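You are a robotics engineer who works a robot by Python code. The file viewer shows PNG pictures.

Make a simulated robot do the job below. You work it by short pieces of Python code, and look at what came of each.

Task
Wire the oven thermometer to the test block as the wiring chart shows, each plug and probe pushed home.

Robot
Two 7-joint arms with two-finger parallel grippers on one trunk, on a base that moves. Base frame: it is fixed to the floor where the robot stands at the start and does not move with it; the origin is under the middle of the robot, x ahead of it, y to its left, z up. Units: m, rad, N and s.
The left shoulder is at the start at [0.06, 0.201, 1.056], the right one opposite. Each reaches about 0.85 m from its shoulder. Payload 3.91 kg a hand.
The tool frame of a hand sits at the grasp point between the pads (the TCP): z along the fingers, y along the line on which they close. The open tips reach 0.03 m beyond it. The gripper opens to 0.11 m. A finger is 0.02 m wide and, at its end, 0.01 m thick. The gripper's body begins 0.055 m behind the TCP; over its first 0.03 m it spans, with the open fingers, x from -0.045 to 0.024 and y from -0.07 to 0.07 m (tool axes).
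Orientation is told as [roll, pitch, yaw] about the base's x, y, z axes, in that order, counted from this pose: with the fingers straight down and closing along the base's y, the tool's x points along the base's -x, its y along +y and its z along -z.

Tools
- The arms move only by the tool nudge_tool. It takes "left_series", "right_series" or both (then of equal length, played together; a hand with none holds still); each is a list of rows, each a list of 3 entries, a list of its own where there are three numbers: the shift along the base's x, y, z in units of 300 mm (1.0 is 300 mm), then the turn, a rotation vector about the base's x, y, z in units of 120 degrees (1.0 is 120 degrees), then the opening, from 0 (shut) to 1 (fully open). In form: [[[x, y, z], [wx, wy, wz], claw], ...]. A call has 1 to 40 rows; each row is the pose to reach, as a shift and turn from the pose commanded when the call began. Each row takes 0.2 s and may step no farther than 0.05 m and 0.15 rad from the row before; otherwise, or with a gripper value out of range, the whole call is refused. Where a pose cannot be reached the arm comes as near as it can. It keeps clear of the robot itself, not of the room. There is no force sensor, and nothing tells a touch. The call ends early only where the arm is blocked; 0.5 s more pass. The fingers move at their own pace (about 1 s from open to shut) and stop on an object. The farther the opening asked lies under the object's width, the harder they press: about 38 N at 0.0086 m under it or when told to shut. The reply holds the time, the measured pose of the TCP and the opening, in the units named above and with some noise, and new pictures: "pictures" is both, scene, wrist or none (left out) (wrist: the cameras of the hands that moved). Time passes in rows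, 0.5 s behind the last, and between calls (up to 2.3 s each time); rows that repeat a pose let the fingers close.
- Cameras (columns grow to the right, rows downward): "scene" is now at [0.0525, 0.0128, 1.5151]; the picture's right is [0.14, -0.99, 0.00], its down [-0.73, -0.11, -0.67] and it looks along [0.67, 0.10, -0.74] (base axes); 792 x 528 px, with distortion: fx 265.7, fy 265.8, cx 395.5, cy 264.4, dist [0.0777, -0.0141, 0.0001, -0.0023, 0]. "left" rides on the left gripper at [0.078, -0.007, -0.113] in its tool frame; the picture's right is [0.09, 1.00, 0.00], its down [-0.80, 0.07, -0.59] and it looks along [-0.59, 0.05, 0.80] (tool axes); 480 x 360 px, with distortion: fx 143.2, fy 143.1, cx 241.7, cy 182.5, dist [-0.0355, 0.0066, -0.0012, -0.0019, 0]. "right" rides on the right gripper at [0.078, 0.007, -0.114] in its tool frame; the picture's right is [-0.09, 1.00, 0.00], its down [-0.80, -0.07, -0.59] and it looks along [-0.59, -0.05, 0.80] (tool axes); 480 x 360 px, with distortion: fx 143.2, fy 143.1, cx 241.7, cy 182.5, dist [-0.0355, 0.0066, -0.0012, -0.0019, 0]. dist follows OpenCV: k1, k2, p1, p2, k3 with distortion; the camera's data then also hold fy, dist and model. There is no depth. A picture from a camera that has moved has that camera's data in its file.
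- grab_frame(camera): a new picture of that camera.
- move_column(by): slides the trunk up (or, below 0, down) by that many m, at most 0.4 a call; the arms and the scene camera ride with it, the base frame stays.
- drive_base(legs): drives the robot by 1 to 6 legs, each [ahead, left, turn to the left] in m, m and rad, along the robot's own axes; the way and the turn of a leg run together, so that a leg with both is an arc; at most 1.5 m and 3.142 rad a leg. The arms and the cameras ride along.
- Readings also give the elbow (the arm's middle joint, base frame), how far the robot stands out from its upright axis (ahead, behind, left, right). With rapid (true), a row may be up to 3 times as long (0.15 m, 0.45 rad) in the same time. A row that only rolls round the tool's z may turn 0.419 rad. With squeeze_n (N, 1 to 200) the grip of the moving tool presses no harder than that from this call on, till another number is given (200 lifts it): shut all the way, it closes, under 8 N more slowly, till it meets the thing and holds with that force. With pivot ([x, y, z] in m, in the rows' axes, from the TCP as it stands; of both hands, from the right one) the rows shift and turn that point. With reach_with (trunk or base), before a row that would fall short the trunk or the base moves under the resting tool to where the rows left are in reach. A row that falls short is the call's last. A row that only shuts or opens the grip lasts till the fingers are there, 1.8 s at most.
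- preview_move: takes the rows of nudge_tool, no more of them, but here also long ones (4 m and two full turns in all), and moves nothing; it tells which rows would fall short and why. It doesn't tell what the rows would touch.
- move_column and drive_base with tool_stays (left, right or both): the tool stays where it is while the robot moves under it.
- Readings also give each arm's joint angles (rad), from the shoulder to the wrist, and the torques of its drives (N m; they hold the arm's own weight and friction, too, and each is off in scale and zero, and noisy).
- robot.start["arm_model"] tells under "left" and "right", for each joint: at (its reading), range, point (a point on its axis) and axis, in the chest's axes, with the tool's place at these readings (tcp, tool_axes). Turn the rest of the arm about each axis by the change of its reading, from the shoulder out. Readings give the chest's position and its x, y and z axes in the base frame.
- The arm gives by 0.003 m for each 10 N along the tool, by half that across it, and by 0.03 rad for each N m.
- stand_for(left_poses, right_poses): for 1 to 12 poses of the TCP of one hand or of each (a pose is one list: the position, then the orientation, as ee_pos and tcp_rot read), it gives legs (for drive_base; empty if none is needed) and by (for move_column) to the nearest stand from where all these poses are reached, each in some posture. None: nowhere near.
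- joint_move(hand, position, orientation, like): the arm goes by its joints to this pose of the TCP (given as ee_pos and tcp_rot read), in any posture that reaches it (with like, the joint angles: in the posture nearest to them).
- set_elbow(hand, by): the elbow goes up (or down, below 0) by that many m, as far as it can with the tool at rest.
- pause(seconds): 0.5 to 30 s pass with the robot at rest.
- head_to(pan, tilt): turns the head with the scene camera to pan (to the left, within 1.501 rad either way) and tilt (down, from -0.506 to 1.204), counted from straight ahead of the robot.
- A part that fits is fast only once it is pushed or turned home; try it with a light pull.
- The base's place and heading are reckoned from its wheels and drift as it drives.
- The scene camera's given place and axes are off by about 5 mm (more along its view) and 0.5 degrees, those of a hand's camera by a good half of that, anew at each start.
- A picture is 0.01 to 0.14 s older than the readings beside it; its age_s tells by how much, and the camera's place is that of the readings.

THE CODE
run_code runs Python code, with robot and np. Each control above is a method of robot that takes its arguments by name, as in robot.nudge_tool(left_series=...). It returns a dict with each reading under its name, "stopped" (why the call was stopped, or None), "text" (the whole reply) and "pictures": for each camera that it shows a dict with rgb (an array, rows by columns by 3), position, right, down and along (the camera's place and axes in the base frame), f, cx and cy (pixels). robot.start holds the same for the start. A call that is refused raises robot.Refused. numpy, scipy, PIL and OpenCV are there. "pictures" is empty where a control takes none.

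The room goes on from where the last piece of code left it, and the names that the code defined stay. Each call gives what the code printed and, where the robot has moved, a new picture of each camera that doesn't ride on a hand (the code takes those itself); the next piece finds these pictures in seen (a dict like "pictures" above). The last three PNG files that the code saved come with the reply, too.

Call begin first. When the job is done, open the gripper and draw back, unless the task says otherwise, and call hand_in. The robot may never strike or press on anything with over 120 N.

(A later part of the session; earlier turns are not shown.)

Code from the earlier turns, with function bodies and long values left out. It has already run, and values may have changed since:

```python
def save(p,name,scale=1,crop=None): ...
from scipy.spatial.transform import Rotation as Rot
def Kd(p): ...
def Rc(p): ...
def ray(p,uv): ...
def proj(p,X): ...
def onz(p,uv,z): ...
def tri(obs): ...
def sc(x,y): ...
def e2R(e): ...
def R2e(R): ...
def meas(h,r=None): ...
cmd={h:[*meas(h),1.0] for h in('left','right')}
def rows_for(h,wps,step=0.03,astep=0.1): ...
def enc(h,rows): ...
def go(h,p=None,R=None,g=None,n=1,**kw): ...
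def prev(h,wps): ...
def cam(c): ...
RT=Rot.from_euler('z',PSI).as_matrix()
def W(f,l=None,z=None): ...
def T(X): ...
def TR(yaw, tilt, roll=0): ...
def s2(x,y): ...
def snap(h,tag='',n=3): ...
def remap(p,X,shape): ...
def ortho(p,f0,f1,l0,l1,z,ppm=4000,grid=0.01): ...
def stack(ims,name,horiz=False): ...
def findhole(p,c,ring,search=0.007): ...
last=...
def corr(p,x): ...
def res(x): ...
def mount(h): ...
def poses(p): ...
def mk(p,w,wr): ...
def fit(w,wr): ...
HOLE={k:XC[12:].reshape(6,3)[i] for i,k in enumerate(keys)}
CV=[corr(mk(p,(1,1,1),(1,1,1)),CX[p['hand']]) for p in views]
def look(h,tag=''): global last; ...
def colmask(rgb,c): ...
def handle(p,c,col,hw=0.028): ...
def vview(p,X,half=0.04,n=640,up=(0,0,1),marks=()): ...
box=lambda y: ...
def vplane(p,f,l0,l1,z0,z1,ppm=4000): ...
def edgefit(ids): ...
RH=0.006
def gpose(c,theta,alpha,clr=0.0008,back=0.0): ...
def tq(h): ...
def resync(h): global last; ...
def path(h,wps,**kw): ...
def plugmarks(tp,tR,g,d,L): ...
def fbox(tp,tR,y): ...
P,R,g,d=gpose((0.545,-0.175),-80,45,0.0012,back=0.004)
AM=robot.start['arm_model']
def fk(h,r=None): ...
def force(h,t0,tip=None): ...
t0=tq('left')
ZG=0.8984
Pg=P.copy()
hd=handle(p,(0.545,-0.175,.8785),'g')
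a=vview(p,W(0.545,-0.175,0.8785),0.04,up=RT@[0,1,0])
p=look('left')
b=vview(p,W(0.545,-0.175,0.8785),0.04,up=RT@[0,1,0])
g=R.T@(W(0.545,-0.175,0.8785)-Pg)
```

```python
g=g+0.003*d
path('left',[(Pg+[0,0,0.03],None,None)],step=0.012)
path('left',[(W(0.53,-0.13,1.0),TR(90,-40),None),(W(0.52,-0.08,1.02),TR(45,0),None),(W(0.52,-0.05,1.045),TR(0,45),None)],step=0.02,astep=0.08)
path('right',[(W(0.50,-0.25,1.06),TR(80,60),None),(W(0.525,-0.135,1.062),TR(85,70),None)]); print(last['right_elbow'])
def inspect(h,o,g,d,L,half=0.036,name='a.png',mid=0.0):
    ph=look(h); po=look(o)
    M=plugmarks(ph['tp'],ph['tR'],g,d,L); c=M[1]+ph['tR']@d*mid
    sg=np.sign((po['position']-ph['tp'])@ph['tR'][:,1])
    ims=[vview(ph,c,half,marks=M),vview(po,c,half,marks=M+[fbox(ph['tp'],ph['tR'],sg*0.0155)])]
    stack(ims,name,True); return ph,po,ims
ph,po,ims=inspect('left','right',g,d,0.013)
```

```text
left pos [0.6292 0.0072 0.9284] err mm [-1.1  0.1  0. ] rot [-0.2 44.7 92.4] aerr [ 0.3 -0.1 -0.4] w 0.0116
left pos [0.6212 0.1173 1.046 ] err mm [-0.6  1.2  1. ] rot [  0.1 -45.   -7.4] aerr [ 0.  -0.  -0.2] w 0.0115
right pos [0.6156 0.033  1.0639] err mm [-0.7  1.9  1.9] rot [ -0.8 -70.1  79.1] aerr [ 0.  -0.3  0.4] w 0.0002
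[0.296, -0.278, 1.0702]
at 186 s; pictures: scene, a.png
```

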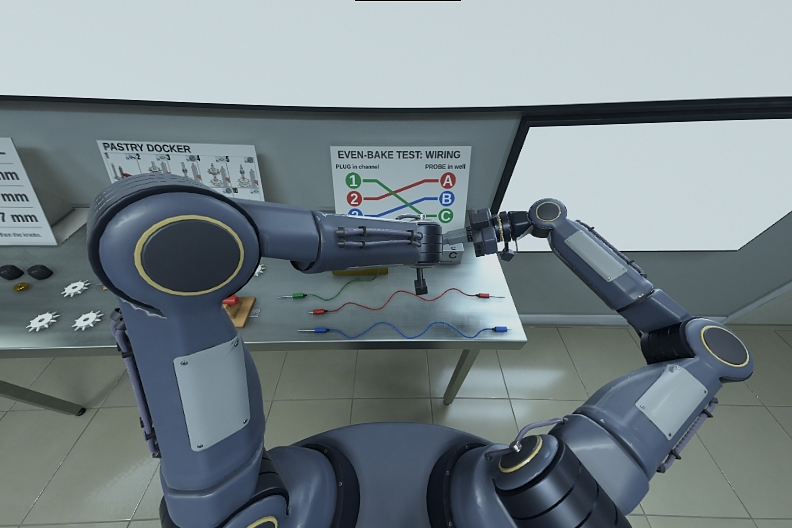

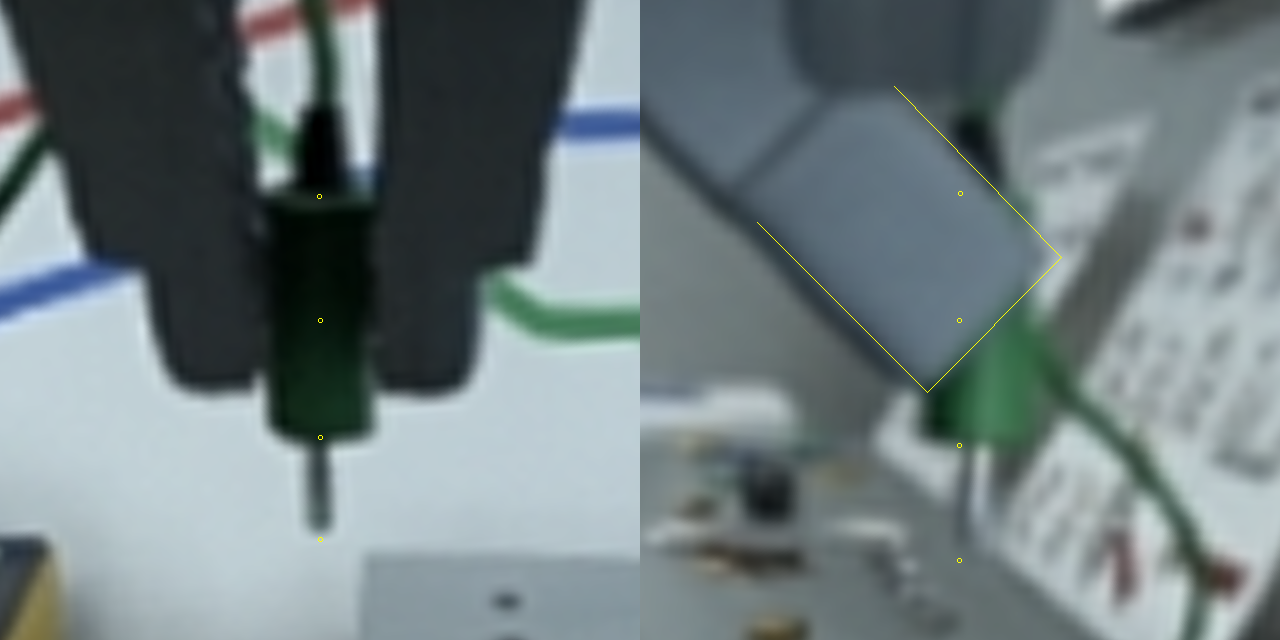

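```python
UP=np.array([.7071,0,-.7071]); ZT=0.8703
g=g-0.0023*UP; print(g)
HL=0.0142
def ipose(k,g,d,L,gap,df=0,dl=0,yaw=0):
    R=TR(yaw,45)
    # make the pin exactly vertical
    D=R@d; ax=np.cross(D,[0,0,-1]); R=Rot.from_rotvec(ax).as_matrix()@R
    tip=g+(HL+L)*d
    return W(HOLE[k]+[df,dl,gap])-R@tip,R
go('right',W(0.50,-0.25,1.08),TR(70,55))
Pi,Ri=ipose('1',g,d,0.012,0.02); print(T(Pi))
path('left',[(W(0.52,0.14,1.03),Ri,None),(Pi+[0,0,0.02],None,None),(Pi,None,None)],step=0.02)
print(last['left_elbow'])
wps=[(W(0.52,-0.1,1.06),TR(65,55),None),(W(0.565,0.02,1.03),TR(70,55),None)]
prev('right',wps); path('right',wps); print(last['right_elbow'])
ph,po,ims=inspect('left','right',g,d,0.012,0.045,mid=0.02)
save(po['rgb'][::-1,::-1],'b.png',2); save(ph['rgb'][::-1,::-1],'c.png',2)
```

```text
[-0.0007 -0.      0.0306]
right pos [ 0.5778 -0.0812  1.0812] err mm [ 0.6 -1.3  1.2] rot [  0.3 -55.1  62.9] aerr [0.2 0.1 0.3] w 0.0002
[0.5864 0.151  0.9922]
left pos [0.7119 0.3078 0.9905] err mm [-0.7  0.5 -1.7] rot [ -0.1 -44.9  -7.3] aerr [-0.   0.1 -0.2] w 0.0114
[0.3656, 0.4539, 1.3395]
right hand would fall short: row 3, 4 (row 3: joint 1 at its end (1 is at the shoulder); short by 0.059 m and 0.035 rad; another posture of the arm reaches the last pose; with reach_with the robot looks for a place from which the rows are in reach)
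right pos [0.6184 0.0745 1.061 ] err mm [ -56.7 -105.5   31. ] rot [ -0.2 -55.2  58.6] aerr [ 0.1 -0.2 -4.4] w 0.0002
OFF TARGET
 t: 192.9
left_ee_pos: [0.7123, 0.3079, 0.9919]
left_tcp_rot: [0.003, -0.785, -0.128]
left_grip_width: 0.0115
left_joint angles: [-0.316, 0.534, -0.157, 1.847, -1.541, 0.316, 1.477]
left_joint torques: [-4.44, -11.16, 2.34, -4.82, -0.26, -0.19, 0.1]
left_elbow: [0.3631, 0.4527, 1.3411]
right_ee_pos: [0.6184, 0.0745, 1.061]
right_tcp_rot: [-0.003, -0.963, 1.023]
right_grip_width: 0.0002
right_joint angles: [-2.26, -0.998, -1.632, 1.761, -0.873, 0.775, -0.471]
right_joint torques: [-4.27, 11.82, 9.81, -1.71, 0.49, -0.7, -0.04]
right_elbow: [0.2895, -0.2692, 1.1458]
right hand out of reach, approached as far as the arm can: row 7 (row 7: joint 1 at its end (1 is at the shoulder); short by 0.02 m and 0.017 rad)
right joints allow a turn about the tool's z of: [3.491, -2.618]
trunk travel left (down, up): [-0.495, 0.095]
robot x, y, heading: [0.1119, 0.2298, -0.124]
stands out: [0.615, 0.287, 0.313, 0.545]
chest position: [0.1127, 0.2282, 1.0503]
chest axes: [[0.9922, -0.1243, -0.0019], [0.1243, 0.9922, 0.0004], [0.0018, -0.0006, 1.0]]
head pan, tilt: [0.002, 0.852]
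[0.2895, -0.2692, 1.1458]
at 194 s; pictures: scene, a.png, b.png, c.png
```

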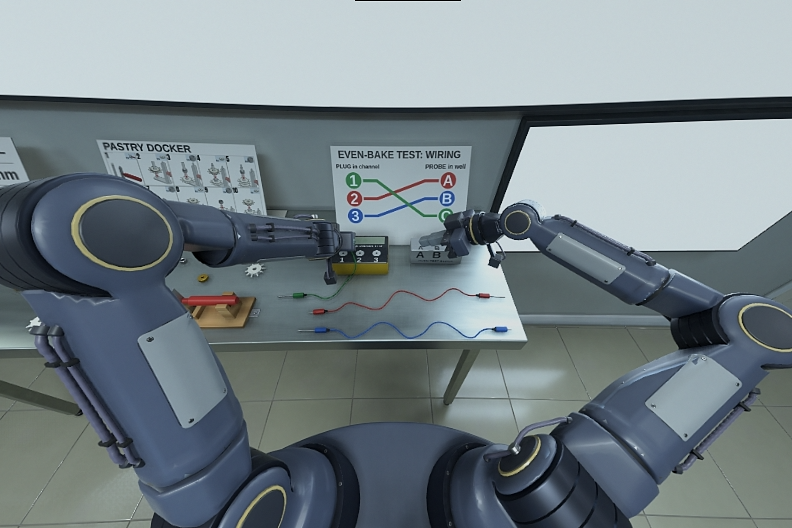

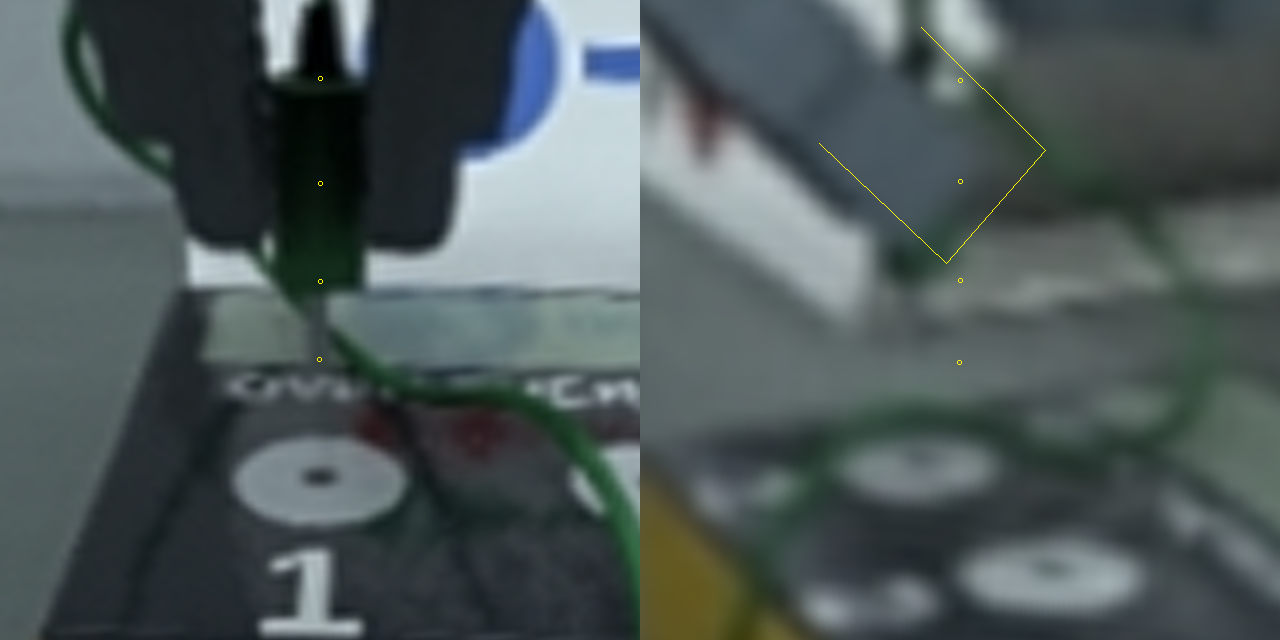

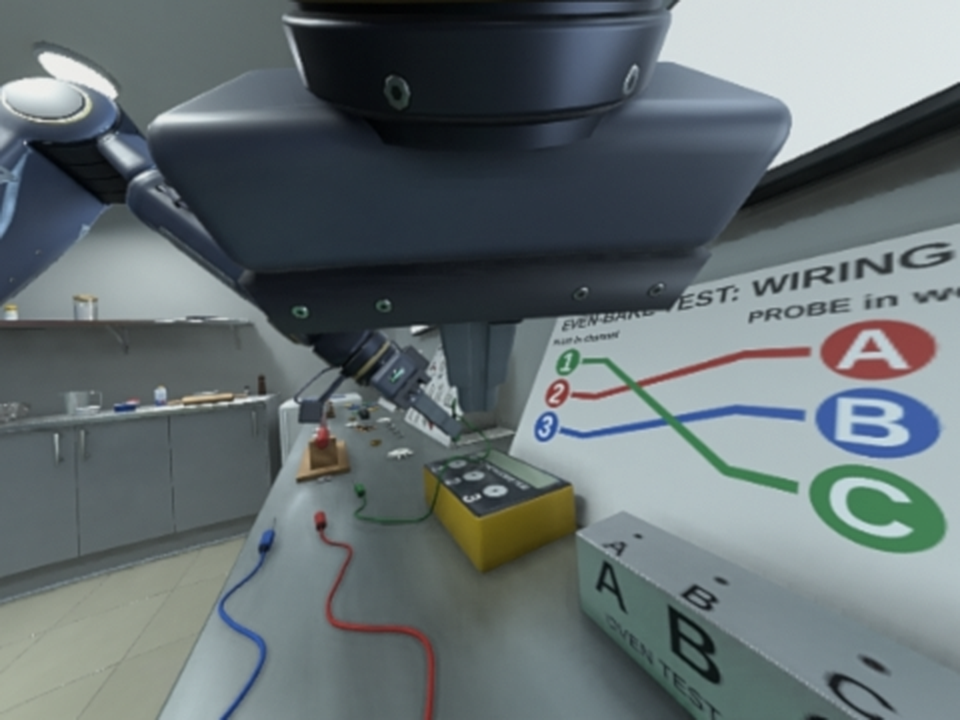

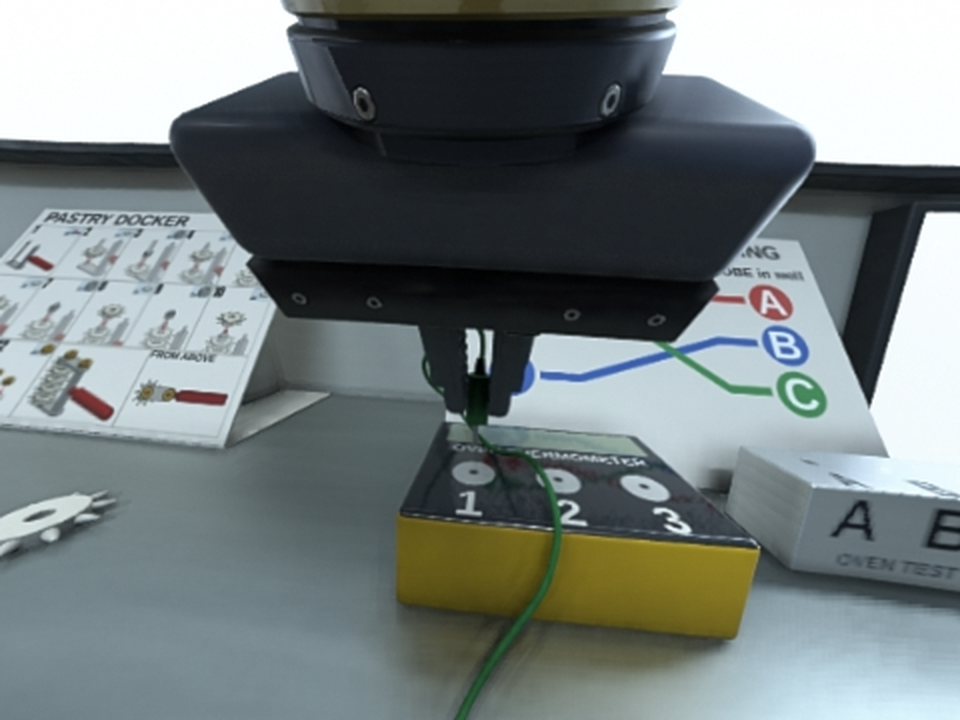

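```python
resync('right')
go('right',W(0.40,-0.33,1.12),TR(10,20)); print(last['right_joint angles'],last['right_elbow'])
def descend(h,k,g,d,L,gaps,df=0,dl=0,fmax=4,t0=None):
    for gp in gaps:
        Pi,Ri=ipose(k,g,d,L,gp,df,dl); go(h,Pi,Ri,quiet=True,step=0.006)
        if t0 is None: t0=tq(h)
        F=force(h,t0,Pi+Ri@(g+(HL+L)*d)); print('gap %.1f'%(gp*1e3),'F',F.round(1),'err',((meas(h)[0]-Pi)@RT*1e3).round(1),'w',last[h+'_grip_width'])
        if F[2]>fmax: break
    return t0,gp
def holeview(h,k,g,d,L,half=0.03):
    p=look(h); M=plugmarks(p['tp'],p['tR'],g,d,L); return vview(p,W(HOLE[k])+[0,0,0.012],half,marks=M+[W(HOLE[k])])
Pi,Ri=ipose('1',g,d,0.012,0.008); go('left',Pi,Ri,step=0.006)
a=holeview('left','1',g,d,0.012)
t0,gp=descend('left','1',g,d,0.012,[0.005,0.004,0.003,0.002,0.001,0,-0.001,-0.002,-0.003,-0.004])
b=holeview('left','1',g,d,0.012); stack([a,b],'a.png',True)
```

```text
resync [ 0.5221 -0.0936  1.0607]
right pos [ 0.4684 -0.1476  1.1183] err mm [ 0.3 -0.7 -1.7] rot [ -0.2 -19.9   3. ] aerr [-0.2  0.1  0. ] w 0.0002
[-1.347, -0.384, -1.127, 1.812, -0.721, 1.255, 0.108] [0.0919, -0.1966, 1.3051]
left pos [0.7127 0.3077 0.979 ] err mm [ 0.1  0.4 -1.2] rot [  0.2 -44.9  -7.3] aerr [ 0.1  0.1 -0.1] w 0.0114
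gap 5.0 F [0. 0. 0.] err [1.3 0.3 0.7] w 0.0115
gap 4.0 F [ 0.2 -0.1 -0.2] err [ 0.1  0.7 -0.1] w 0.0115
gap 3.0 F [-0.4  0.1  0.4] err [-0.6  0.9  1.3] w 0.0115
gap 2.0 F [-0.3  0.1  0.3] err [0.4 0.9 0.4] w 0.0115
gap 1.0 F [ 0.3 -0.2 -0.3] err [-0.5 -0.9  1.5] w 0.0115
gap 0.0 F [ 0.6 -0.2 -0.7] err [0.2 1.1 0. ] w 0.0115
gap -1.0 F [ 0.4 -0.2 -0.5] err [0.1 0.4 0.2] w 0.0115
gap -2.0 F [ 0.4 -0.6  0.3] err [0.1 0.5 0.7] w 0.0115
gap -3.0 F [ 0.2 -0.8  1. ] err [-0.2 -0.   0.8] w 0.0115
gap -4.0 F [ 1.  -1.1  1.5] err [-0.  -0.   1.5] w 0.0115
at 204 s; pictures: scene, a.png
```

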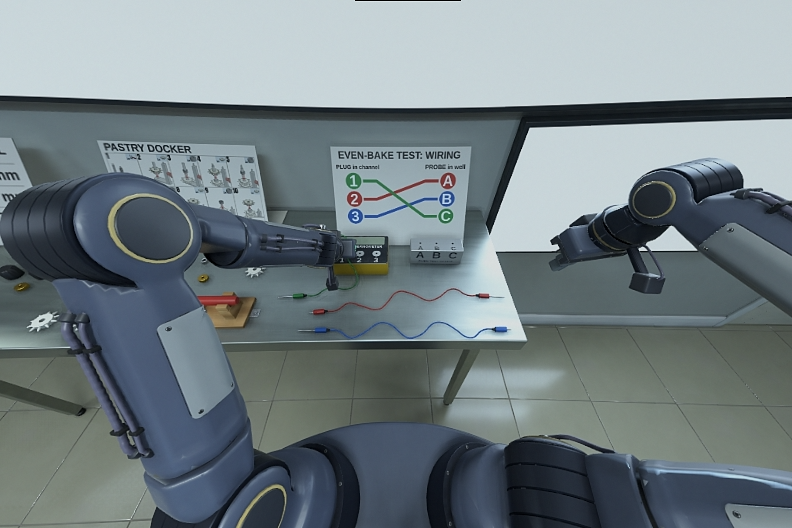

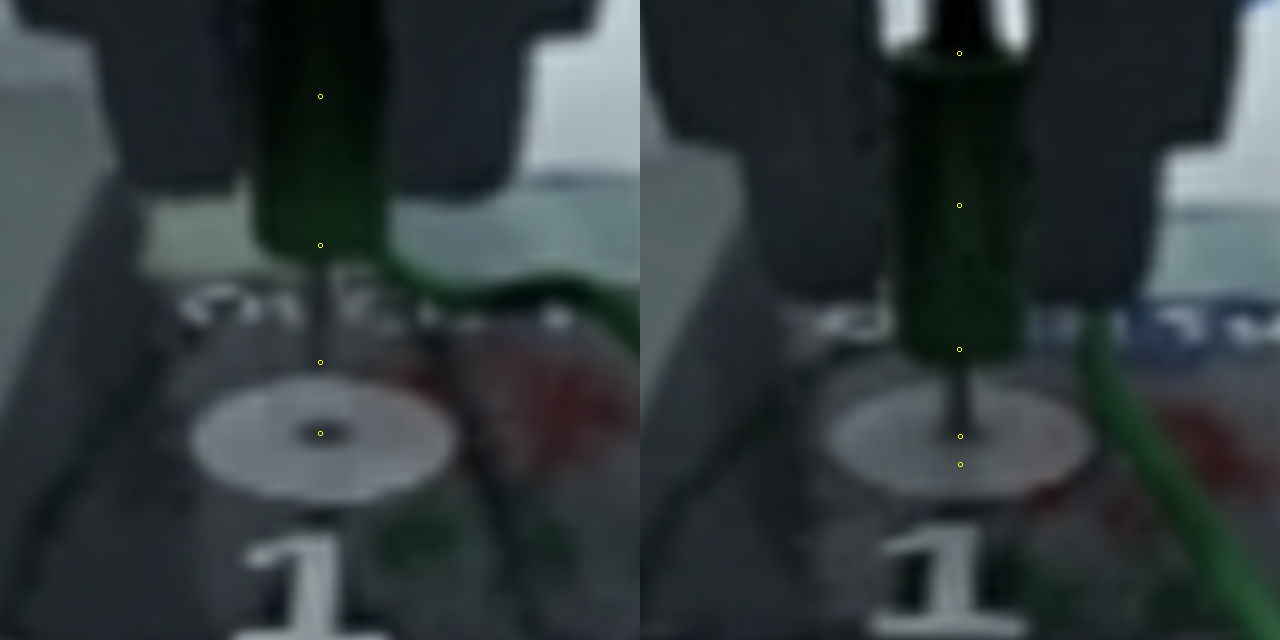

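```python
t0,gp=descend('left','1',g,d,0.012,-np.arange(5,19)*1e-3,fmax=14,t0=t0)
b=holeview('left','1',g,d,0.012); b.save('a.png')
```

```text
gap -5.0 F [ 0.3 -1.2  2.6] err [-0.1 -1.2  1.3] w 0.0115
gap -6.0 F [ 0.5 -1.   1.9] err [-0.3  0.9  0.8] w 0.0115
gap -7.0 F [ 1.1 -1.2  1.5] err [-0.9  0.8  2.1] w 0.0115
gap -8.0 F [ 1.2 -1.2  2.1] err [-0.3 -0.7  2.4] w 0.0114
gap -9.0 F [ 0.1 -1.   3.1] err [-0.3 -0.7  3.2] w 0.0114
gap -10.0 F [ 0.3 -0.8  4.2] err [ 0.  -0.4  2.2] w 0.0114
gap -11.0 F [ 0.4 -0.8  5. ] err [ 0.  -0.4  2.9] w 0.0114
gap -12.0 F [-1.4 -0.8  7.7] err [-0.1  0.1  2.8] w 0.0114
gap -13.0 F [-0.7 -1.   7.9] err [-0.2  0.1  3.6] w 0.0114
gap -14.0 F [ 0.4 -1.2  5.2] err [-0.  -0.2  2.5] w 0.0114
gap -15.0 F [ 0.4 -1.5  5.5] err [-0.1 -0.2  3.4] w 0.0114
gap -16.0 F [ 0.1 -1.4  6.4] err [-0.9  0.5  3.8] w 0.0114
gap -17.0 F [-0.7 -1.2  8.4] err [-0.9  0.4  4.8] w 0.0114
gap -18.0 F [-0.4 -1.   9.7] err [-1.   0.4  5.7] w 0.0114
at 210 s; pictures: scene, a.png
```

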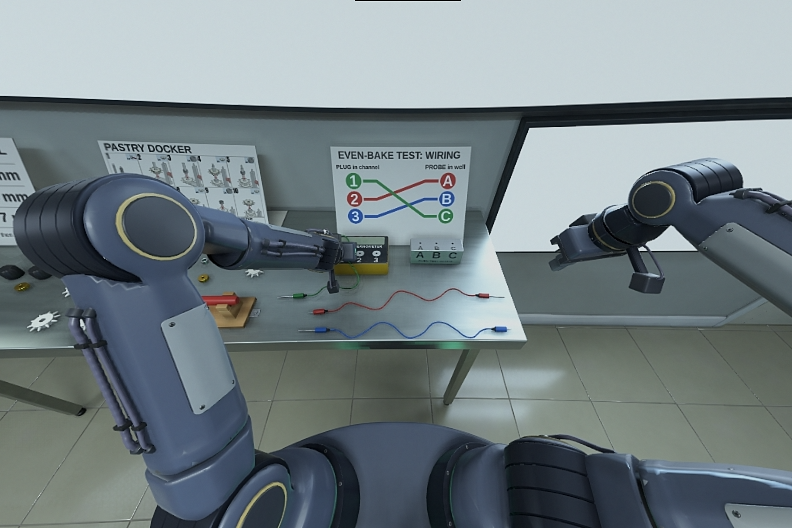

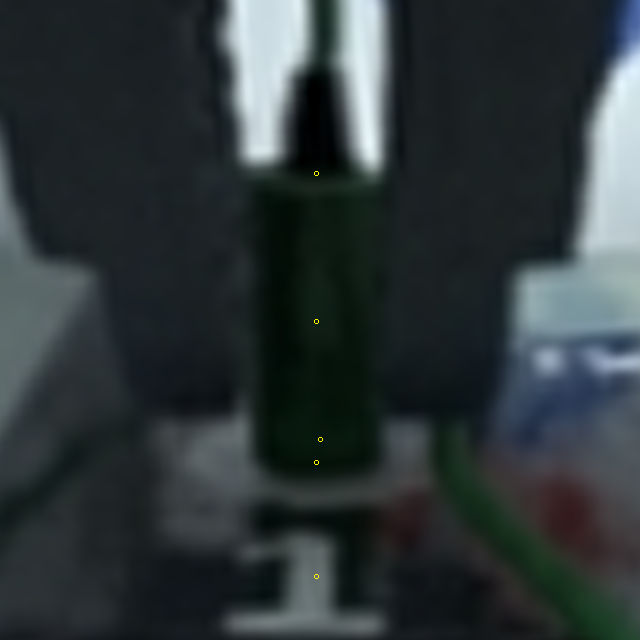

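```python
t0,gp=descend('left','1',g,d,0.012,-np.array([19,20,21])*1e-3,fmax=16,t0=t0)
descend('left','1',g,d,0.012,-np.array([17,14,12.5,11.5,10.7,12.8])*1e-3,fmax=30,t0=t0)
go('left',g=0.2,n=2)
a=holeview('left','1',g,d,0.012,0.045)
p0=cmd['left'][0].copy(); R_=cmd['left'][1]
go('left',p0-R_[:,2]*0.03+[0,0,0.0],step=0.01)
p=look('left'); b=vview(p,W(HOLE['1'])+[0,0,0.02],0.06); stack([a,b],'a.png',True); save(p['rgb'][::-1,::-1],'b.png',2)
```

```text
gap -19.0 F [-0.8 -0.4 11.8] err [-1.   0.4  6.7] w 0.0114
gap -20.0 F [-0.3 -0.7 13. ] err [-1.1  0.4  7.6] w 0.0114
gap -21.0 F [-0.4 -0.6 15.2] err [-1.1  0.4  8.6] w 0.0114
gap -17.0 F [ 0.3 -0.7  7.4] err [-0.9  0.5  4.7] w 0.0114
gap -14.0 F [ 2.7 -1.4  0.3] err [-0.6  0.5  1.9] w 0.0114
gap -12.5 F [ 2.7 -1.6 -5.1] err [-0.5  0.5  0.4] w 0.0115
gap -11.5 F [ 1.6 -1.8 -4.6] err [-0.4  0.5 -0.5] w 0.0115
gap -10.7 F [ 2.6 -1.8 -8.3] err [ 1.   0.4 -1.7] w 0.0115
gap -12.8 F [ 1.1 -2.2 -4. ] err [0.9 0.4 0.6] w 0.0115
left pos [0.7123 0.3082 0.9611] err mm [-0.3  0.9  1.7] rot [  0.  -44.7  -6.8] aerr [0.  0.3 0.3] w 0.0217
left pos [0.6916 0.3098 0.9812] err mm [ 0.1 -0.1  0.6] rot [  0.  -44.7  -6.8] aerr [0.  0.3 0.3] w 0.0217
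at 217 s; pictures: scene, a.png, b.png
```

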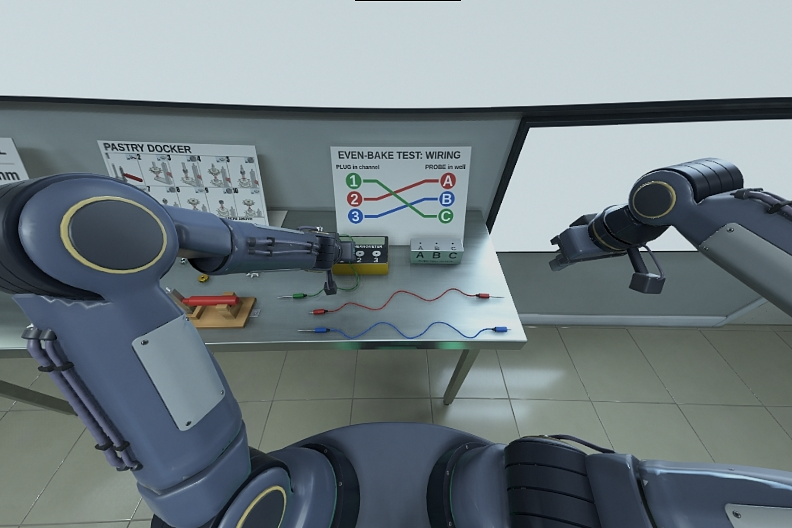

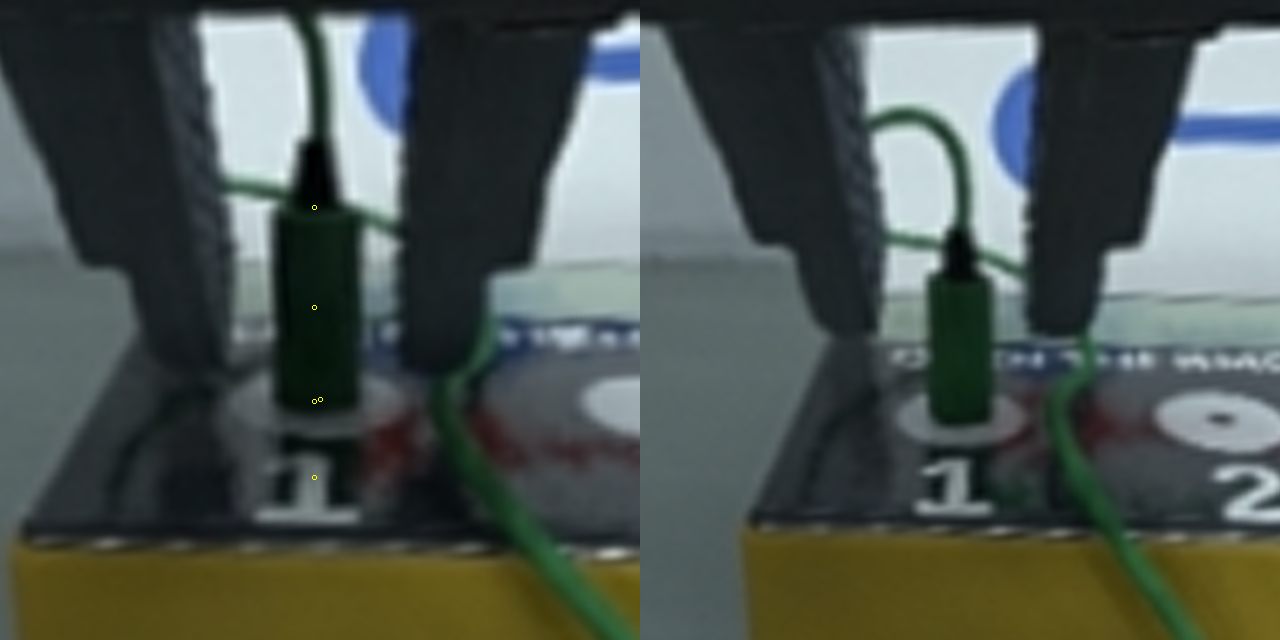

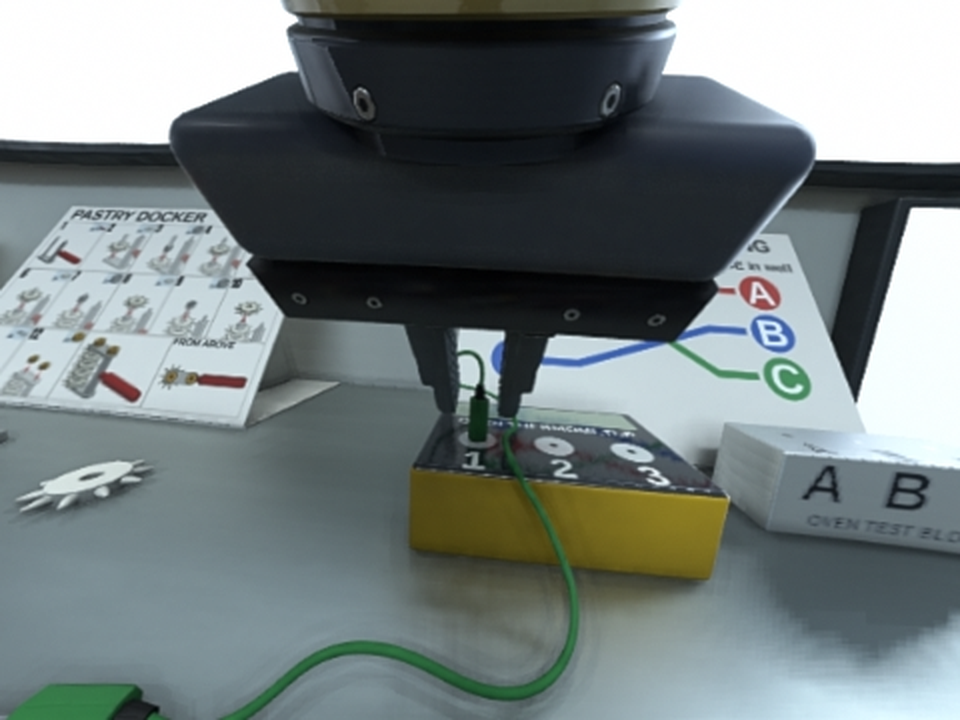

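```python
R_=cmd['left'][1]
path('left',[(cmd['left'][0]-R_[:,2]*0.06,None,None),(W(0.45,0.25,1.10),TR(0,15),None)],step=0.02)
p=look('left'); ortho(p,0.33,0.68,-0.1,0.40,0.8763,2000,0.02).save('o.png'); hd=handle(p,(0.489,0.269,.8775),'g'); print(hd)
go('left',W(0.36,0.52,1.14),TR(-10,20))
S=cam('scene'); save(S,'s.png',4,(270,210,540,360))
def gpose(c,theta,back=0.005,z=ZG):
    yaw=(theta)%360-180; R=TR(yaw,-45); d=np.array([.7071,0,.7071])
    P=W(c[0],c[1],z)-RT@np.array([np.cos(np.radians(theta)),np.sin(np.radians(theta)),0])*(0.01414+back)
    return P,R,R.T@(W(c[0],c[1],ZT+RH)-P),d
P,R,g,d=gpose(hd[0],hd[1]); print(T(P),g)
wps=[(W(0.45,-0.05,1.10),TR(-45,-10),0.28),(P+[0,0,0.12],R,0.28),(P+[0,0,0.05],R,0.28)]
prev('right',wps+[(P,R,0.28)])
```

```text
left pos [0.5891 0.4223 1.0999] err mm [-0.4 -0.1 -0.1] rot [ -0.2 -15.1  -7.2] aerr [-0.2 -0.  -0.1] w 0.0217
(array([0.488 , 0.2662, 0.8775]), np.float64(93.9355173667881), array([0.0282, 0.0129]))
left pos [0.5342 0.7032 1.1409] err mm [0.6 1.7 0.9] rot [  0.  -19.8 -16.9] aerr [0.1 0.2 0.2] w 0.0217
[0.4893 0.2471 0.8984] [-0.0021  0.      0.0292]
every row is in reach
at 223 s; pictures: scene, o.png, s.png
```

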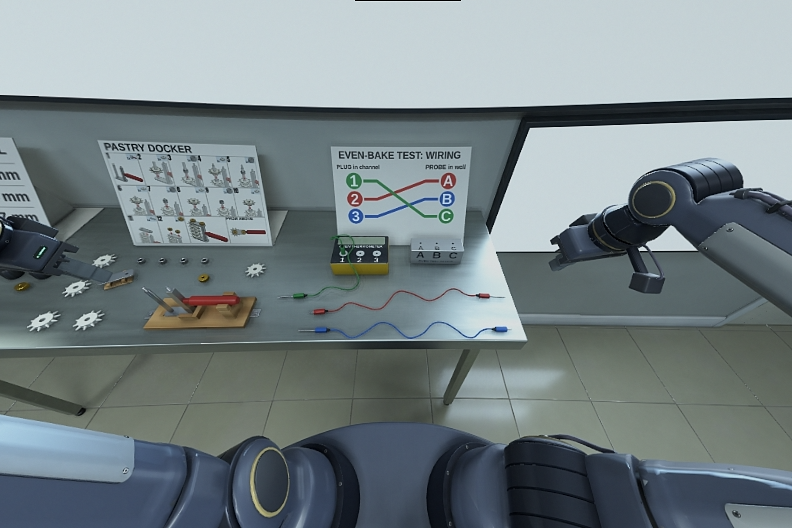

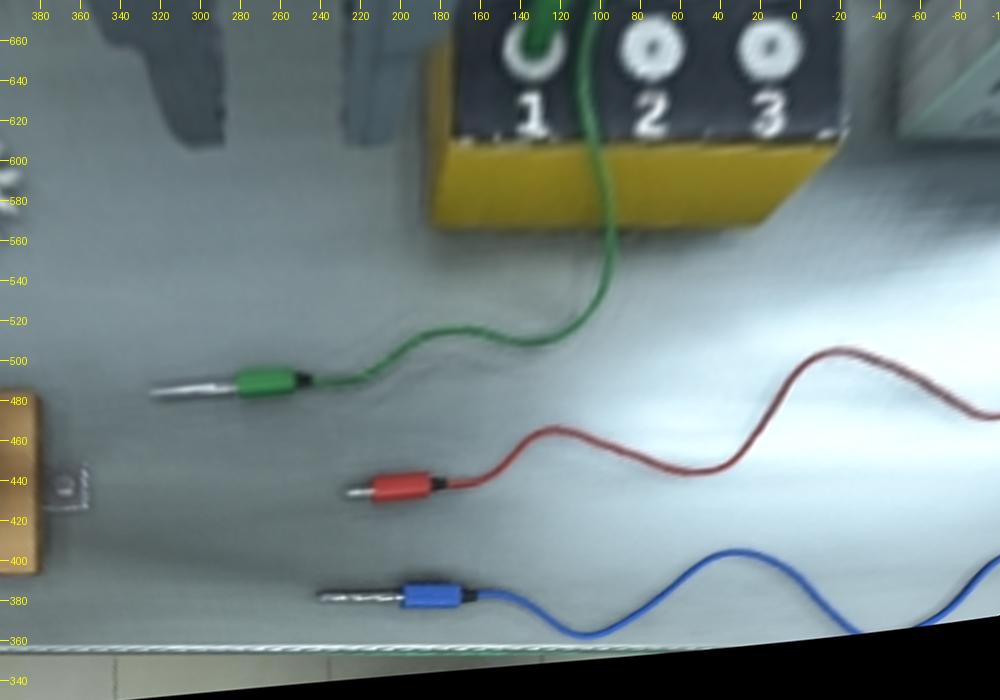

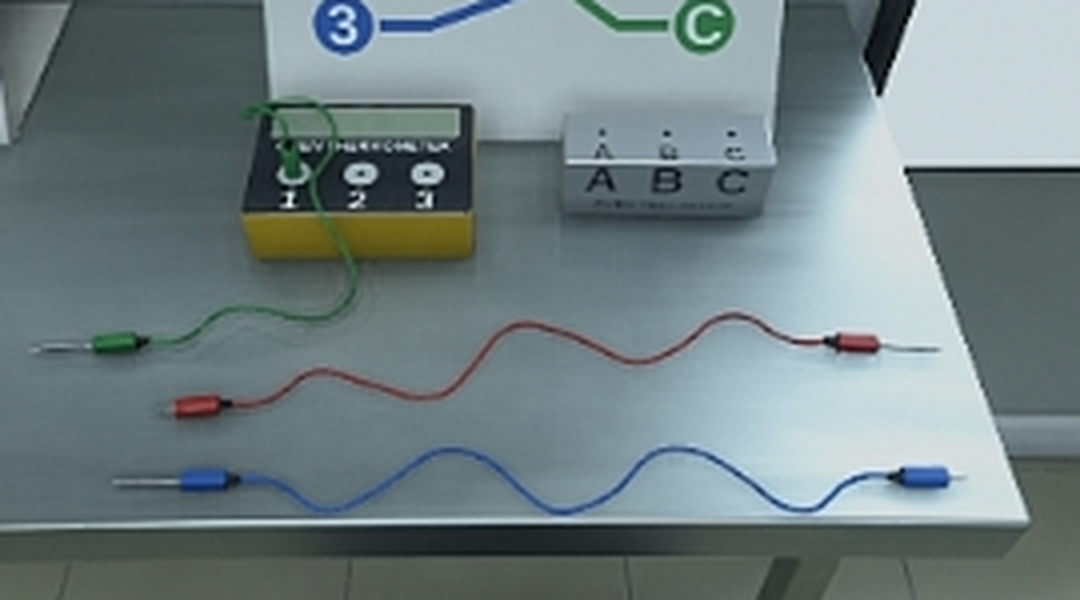

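```python
go('right',W(0.36,-0.46,1.14),TR(10,20))
def hover(h,c,theta,col,via=()):
    P,R,g,d=gpose(c,theta)
    wps=list(via)+[(P+[0,0,0.12],R,0.26),(P+[0,0,0.045],R,0.26)]
    r=prev(h,wps+[(P,R,0.26)])
    if 'every row' not in r['text']: return
    path(h,wps); print('elbow',T(last[h+'_elbow']),last[h+'_joint angles'])
    p=look(h); hd=handle(p,(c[0],c[1],ZT+RH+0.001),col); print(hd)
    im=ortho(p,c[0]-0.06,c[0]+0.06,c[1]-0.08,c[1]+0.08,ZT+RH,5000); im.save('a.png')
    return hd
hd=hover('left',(0.487,-0.259),-94.4,'r',[(W(0.42,0.25,1.12),TR(30,0),0.26),(W(0.45,-0.05,1.08),TR(75,-30),0.26)])
```

```text
right pos [ 0.4131 -0.27    1.1397] err mm [ 0.8  1.  -0.3] rot [  0.  -20.1   2.9] aerr [ 0.  -0.1  0. ] w 0.0002
every row is in reach
left pos [ 0.5657 -0.0686  0.942 ] err mm [-1.3 -0.1 -1.4] rot [ 0.1 44.6 78.2] aerr [ 0.4  0.  -0.4] w 0.0287
elbow [0.3336 0.125  1.2369] [-0.466, 1.114, 0.206, 1.236, 0.353, 0.653, 1.777]
(array([ 0.4871, -0.2583,  0.8773]), np.float64(84.67241706251804), array([0.0292, 0.0114]))
at 232 s; pictures: scene, a.png
```

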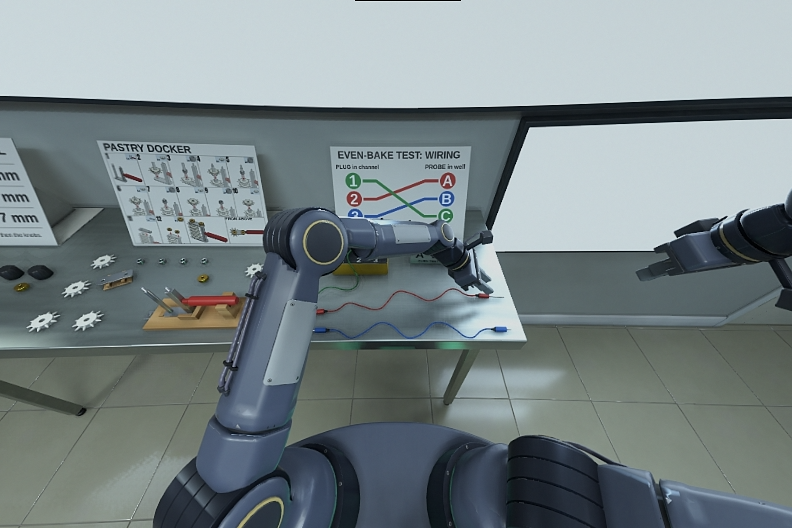

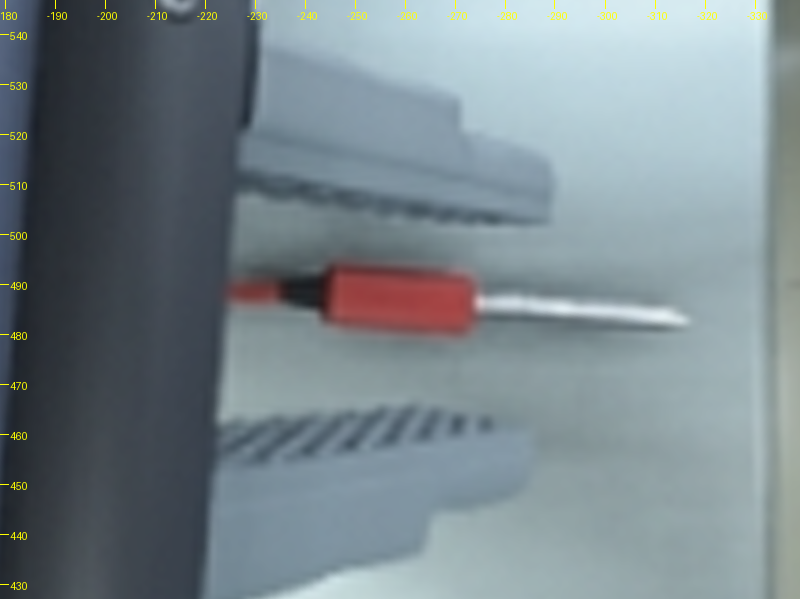

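```python
def pick(h,c,theta,back=0.005):
    P,R,g,d=gpose(c,theta,back)
    go(h,P+[0,0,0.02],R,quiet=True); go(h,P+[0,0,0.005],R,step=0.008,quiet=True); go(h,P+[0,0,0.003],R,quiet=True); t0=tq(h)
    for dz in np.arange(0.002,-0.0045,-0.0007):
        go(h,P+[0,0,dz],R,quiet=True); F=force(h,t0); print(round(P[2]+dz,4),last[h+'_ee_pos'][2],F.round(1))
        if F[2]>2.5: break
    Pg=P+[0,0,dz+0.0004+F[2]*0.0003]; go(h,Pg,R)
    p=look(h); u=RT@[-np.cos(np.radians(theta)),-np.sin(np.radians(theta)),0]; a=vview(p,W(c[0],c[1],ZT+RH),0.05,up=u)
    go(h,g=0.0,n=2,squeeze_n=200)
    p=look(h); b=vview(p,W(c[0],c[1],ZT+RH),0.05,up=u); stack([a,b],'a.png',True)
    return Pg,R,g,d
Pg,R,g,d=pick('left',(0.4871,-0.2586),-95)
go('left',Pg+[0,0,0.03],step=0.012)
```

```text
0.9004 0.9002 [-0.  -0.1  0.1]
0.8997 0.9001 [ 0.3 -0.9 -0.5]
0.899 0.8996 [0.  0.1 0.4]
0.8983 0.8976 [-0.2 -1.   0.3]
0.8976 0.8976 [-0.4  0.7  2.8]
left pos [ 0.5681 -0.0671  0.8976] err mm [ 0.7  1.  -1.2] rot [ 0.2 44.9 78. ] aerr [ 0.1  0.1 -0.1] w 0.0286
left pos [ 0.568  -0.067   0.8977] err mm [ 0.6  1.1 -1.1] rot [ 0.3 44.9 78. ] aerr [ 0.1  0.2 -0.1] w 0.0111
left pos [ 0.5677 -0.0687  0.9293] err mm [ 0.3 -0.6  0.5] rot [ 0.3 44.9 78. ] aerr [ 0.1  0.2 -0.1] w 0.0111
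at 240 s; pictures: scene, a.png
```

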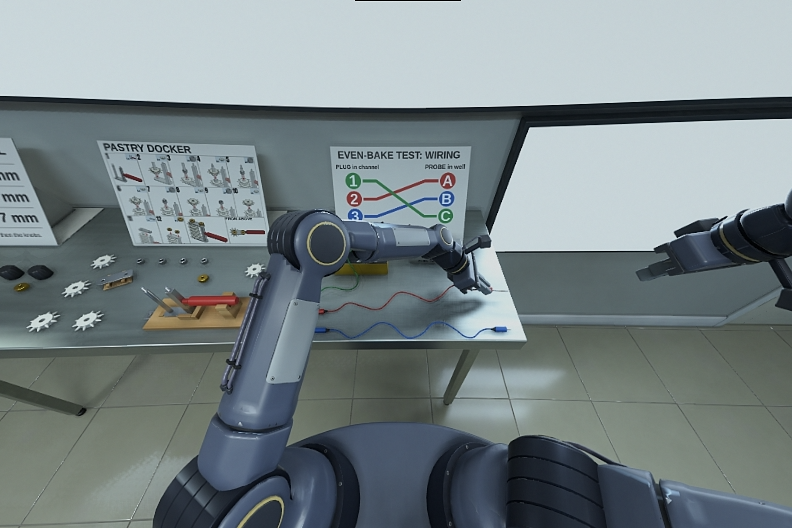

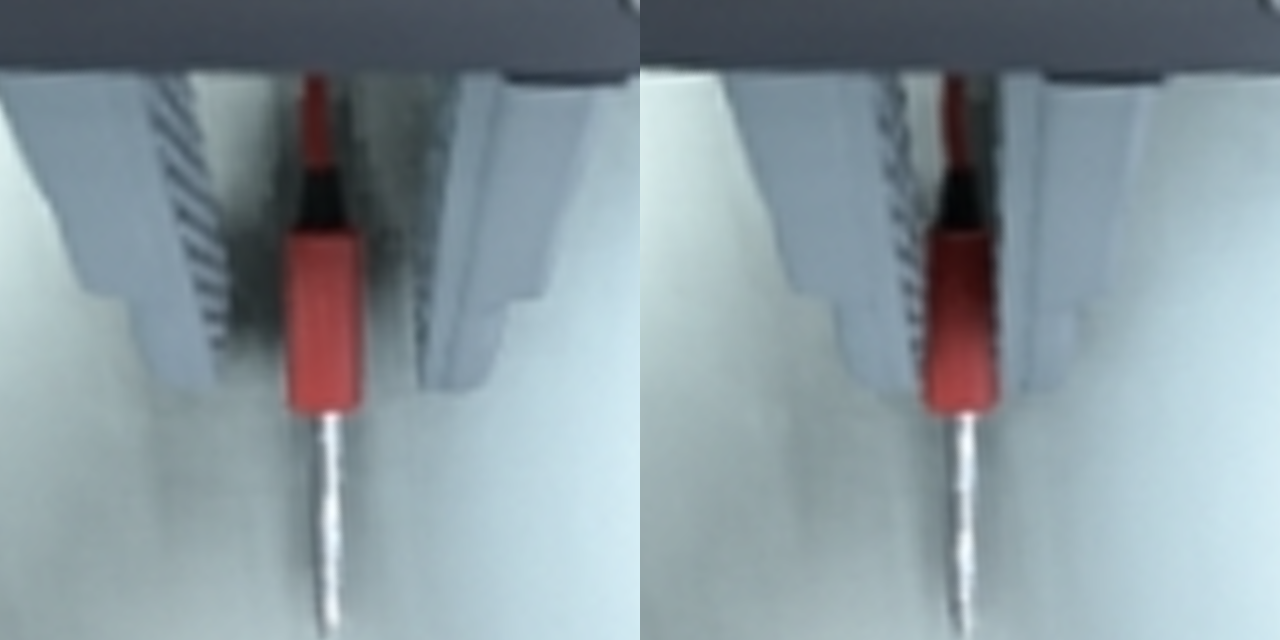

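```python
path('left',[(W(0.49,-0.19,1.0),TR(85,-40),None),(W(0.50,-0.13,1.04),TR(45,0),None),(W(0.52,-0.08,1.05),TR(0,45),None)],step=0.02,astep=0.08)
wps=[(W(0.46,-0.33,1.09),TR(60,50),None),(W(0.515,-0.17,1.062),TR(83,66),None)]
prev('right',wps); path('right',wps); print(last['right_elbow'])
ph,po,ims=inspect('left','right',g,d,0.043,0.048,mid=0.02)
save(po['rgb'][::-1,::-1],'b.png',2)
```

```text
left pos [0.618  0.0852 1.0487] err mm [-0.1 -1.1 -1.3] rot [  0.  -44.8  -7. ] aerr [0.  0.2 0.1] w 0.0111
every row is in reach
right pos [ 0.6021 -0.0022  1.0621] err mm [0.1 0.2 0.1] rot [  0.5 -65.9  75.3] aerr [-0.1  0.2 -0.1] w 0.0002
[0.2728, -0.2911, 1.0722]
at 252 s; pictures: scene, a.png, b.png
```

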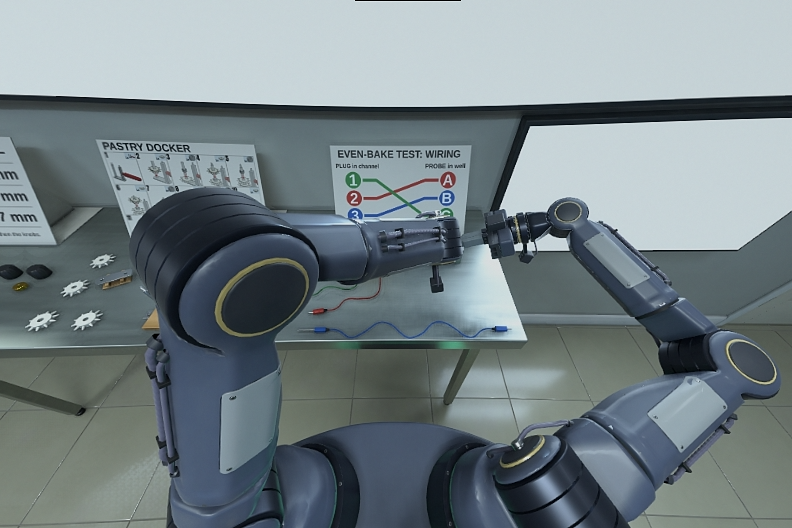

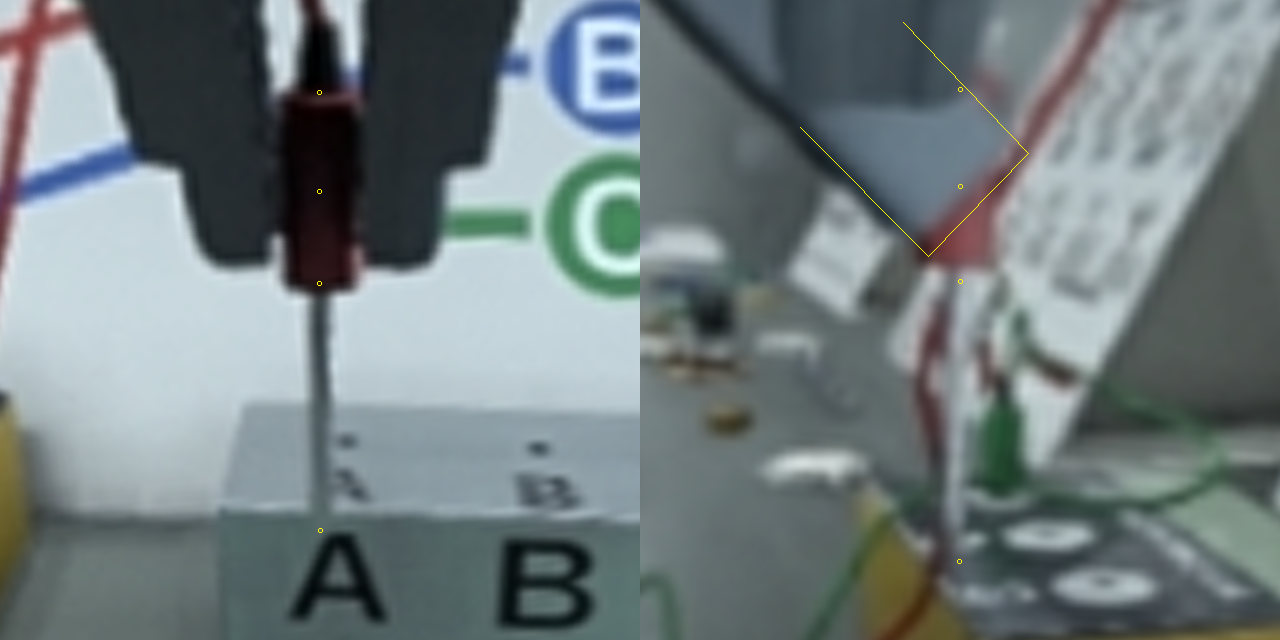

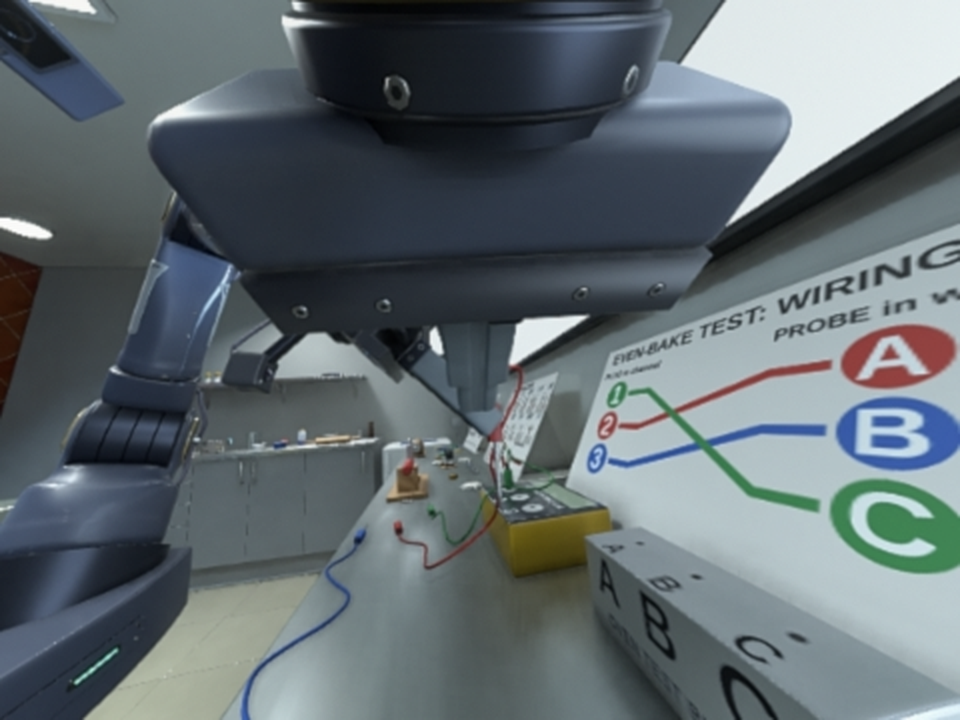

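```python
go('right',W(0.46,-0.33,1.09),TR(60,50))
Pi,Ri=ipose('A',g,d,0.043,0.02)
path('left',[(Pi+RT@[-0.04,0,0.015],Ri,None),(Pi,None,None)],step=0.015)
Pi,Ri=ipose('A',g,d,0.043,0.006); go('left',Pi,Ri,step=0.006)
a=holeview('left','A',g,d,0.043)
t0,gp=descend('left','A',g,d,0.043,[0.004,0.002,0.001,0,-0.001,-0.002,-0.003,-0.004,-0.006],fmax=3)
b=holeview('left','A',g,d,0.043); stack([a,b],'a.png',True); save(CV[-1]['rgb'][::-1,::-1],'b.png',2)
```

```text
right pos [ 0.5289 -0.1564  1.0881] err mm [ 1.2 -2.  -1.9] rot [  0.3 -50.1  52.7] aerr [0.2 0.1 0. ] w 0.0002
left pos [0.7214 0.0703 1.027 ] err mm [-0.9  0.7  0.1] rot [  0.1 -45.1  -7. ] aerr [ 0.  -0.1  0.1] w 0.0111
left pos [0.7227 0.0695 1.0134] err mm [ 0.4 -0.1  0.5] rot [  0.1 -45.1  -7. ] aerr [ 0.  -0.1  0.1] w 0.0111
gap 4.0 F [0. 0. 0.] err [-0.3  0.5  0.5] w 0.0111
gap 2.0 F [ 0.2 -0.  -0.2] err [0.6 0.3 0.4] w 0.0111
gap 1.0 F [-0.2  0.   0.3] err [ 2.1 -0.3  0.8] w 0.0111
gap 0.0 F [-0.2  0.1  0.2] err [ 0.9 -0.6 -0. ] w 0.0111
gap -1.0 F [ 0.8 -0.1 -0.3] err [-0.9 -0.5  0.6] w 0.0111
gap -2.0 F [-0.8  0.3  2.1] err [-0.9 -0.5  1.4] w 0.0111
gap -3.0 F [ 1.1 -0.  -0.5] err [ 0.5  0.7 -1.8] w 0.0111
gap -4.0 F [ 1.4 -0.1 -1.1] err [ 0.5  0.8 -0.8] w 0.0111
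gap -6.0 F [ 1.2 -0.2 -0.7] err [ 0.6  0.4 -0.2] w 0.0111
at 261 s; pictures: scene, a.png, b.png
```

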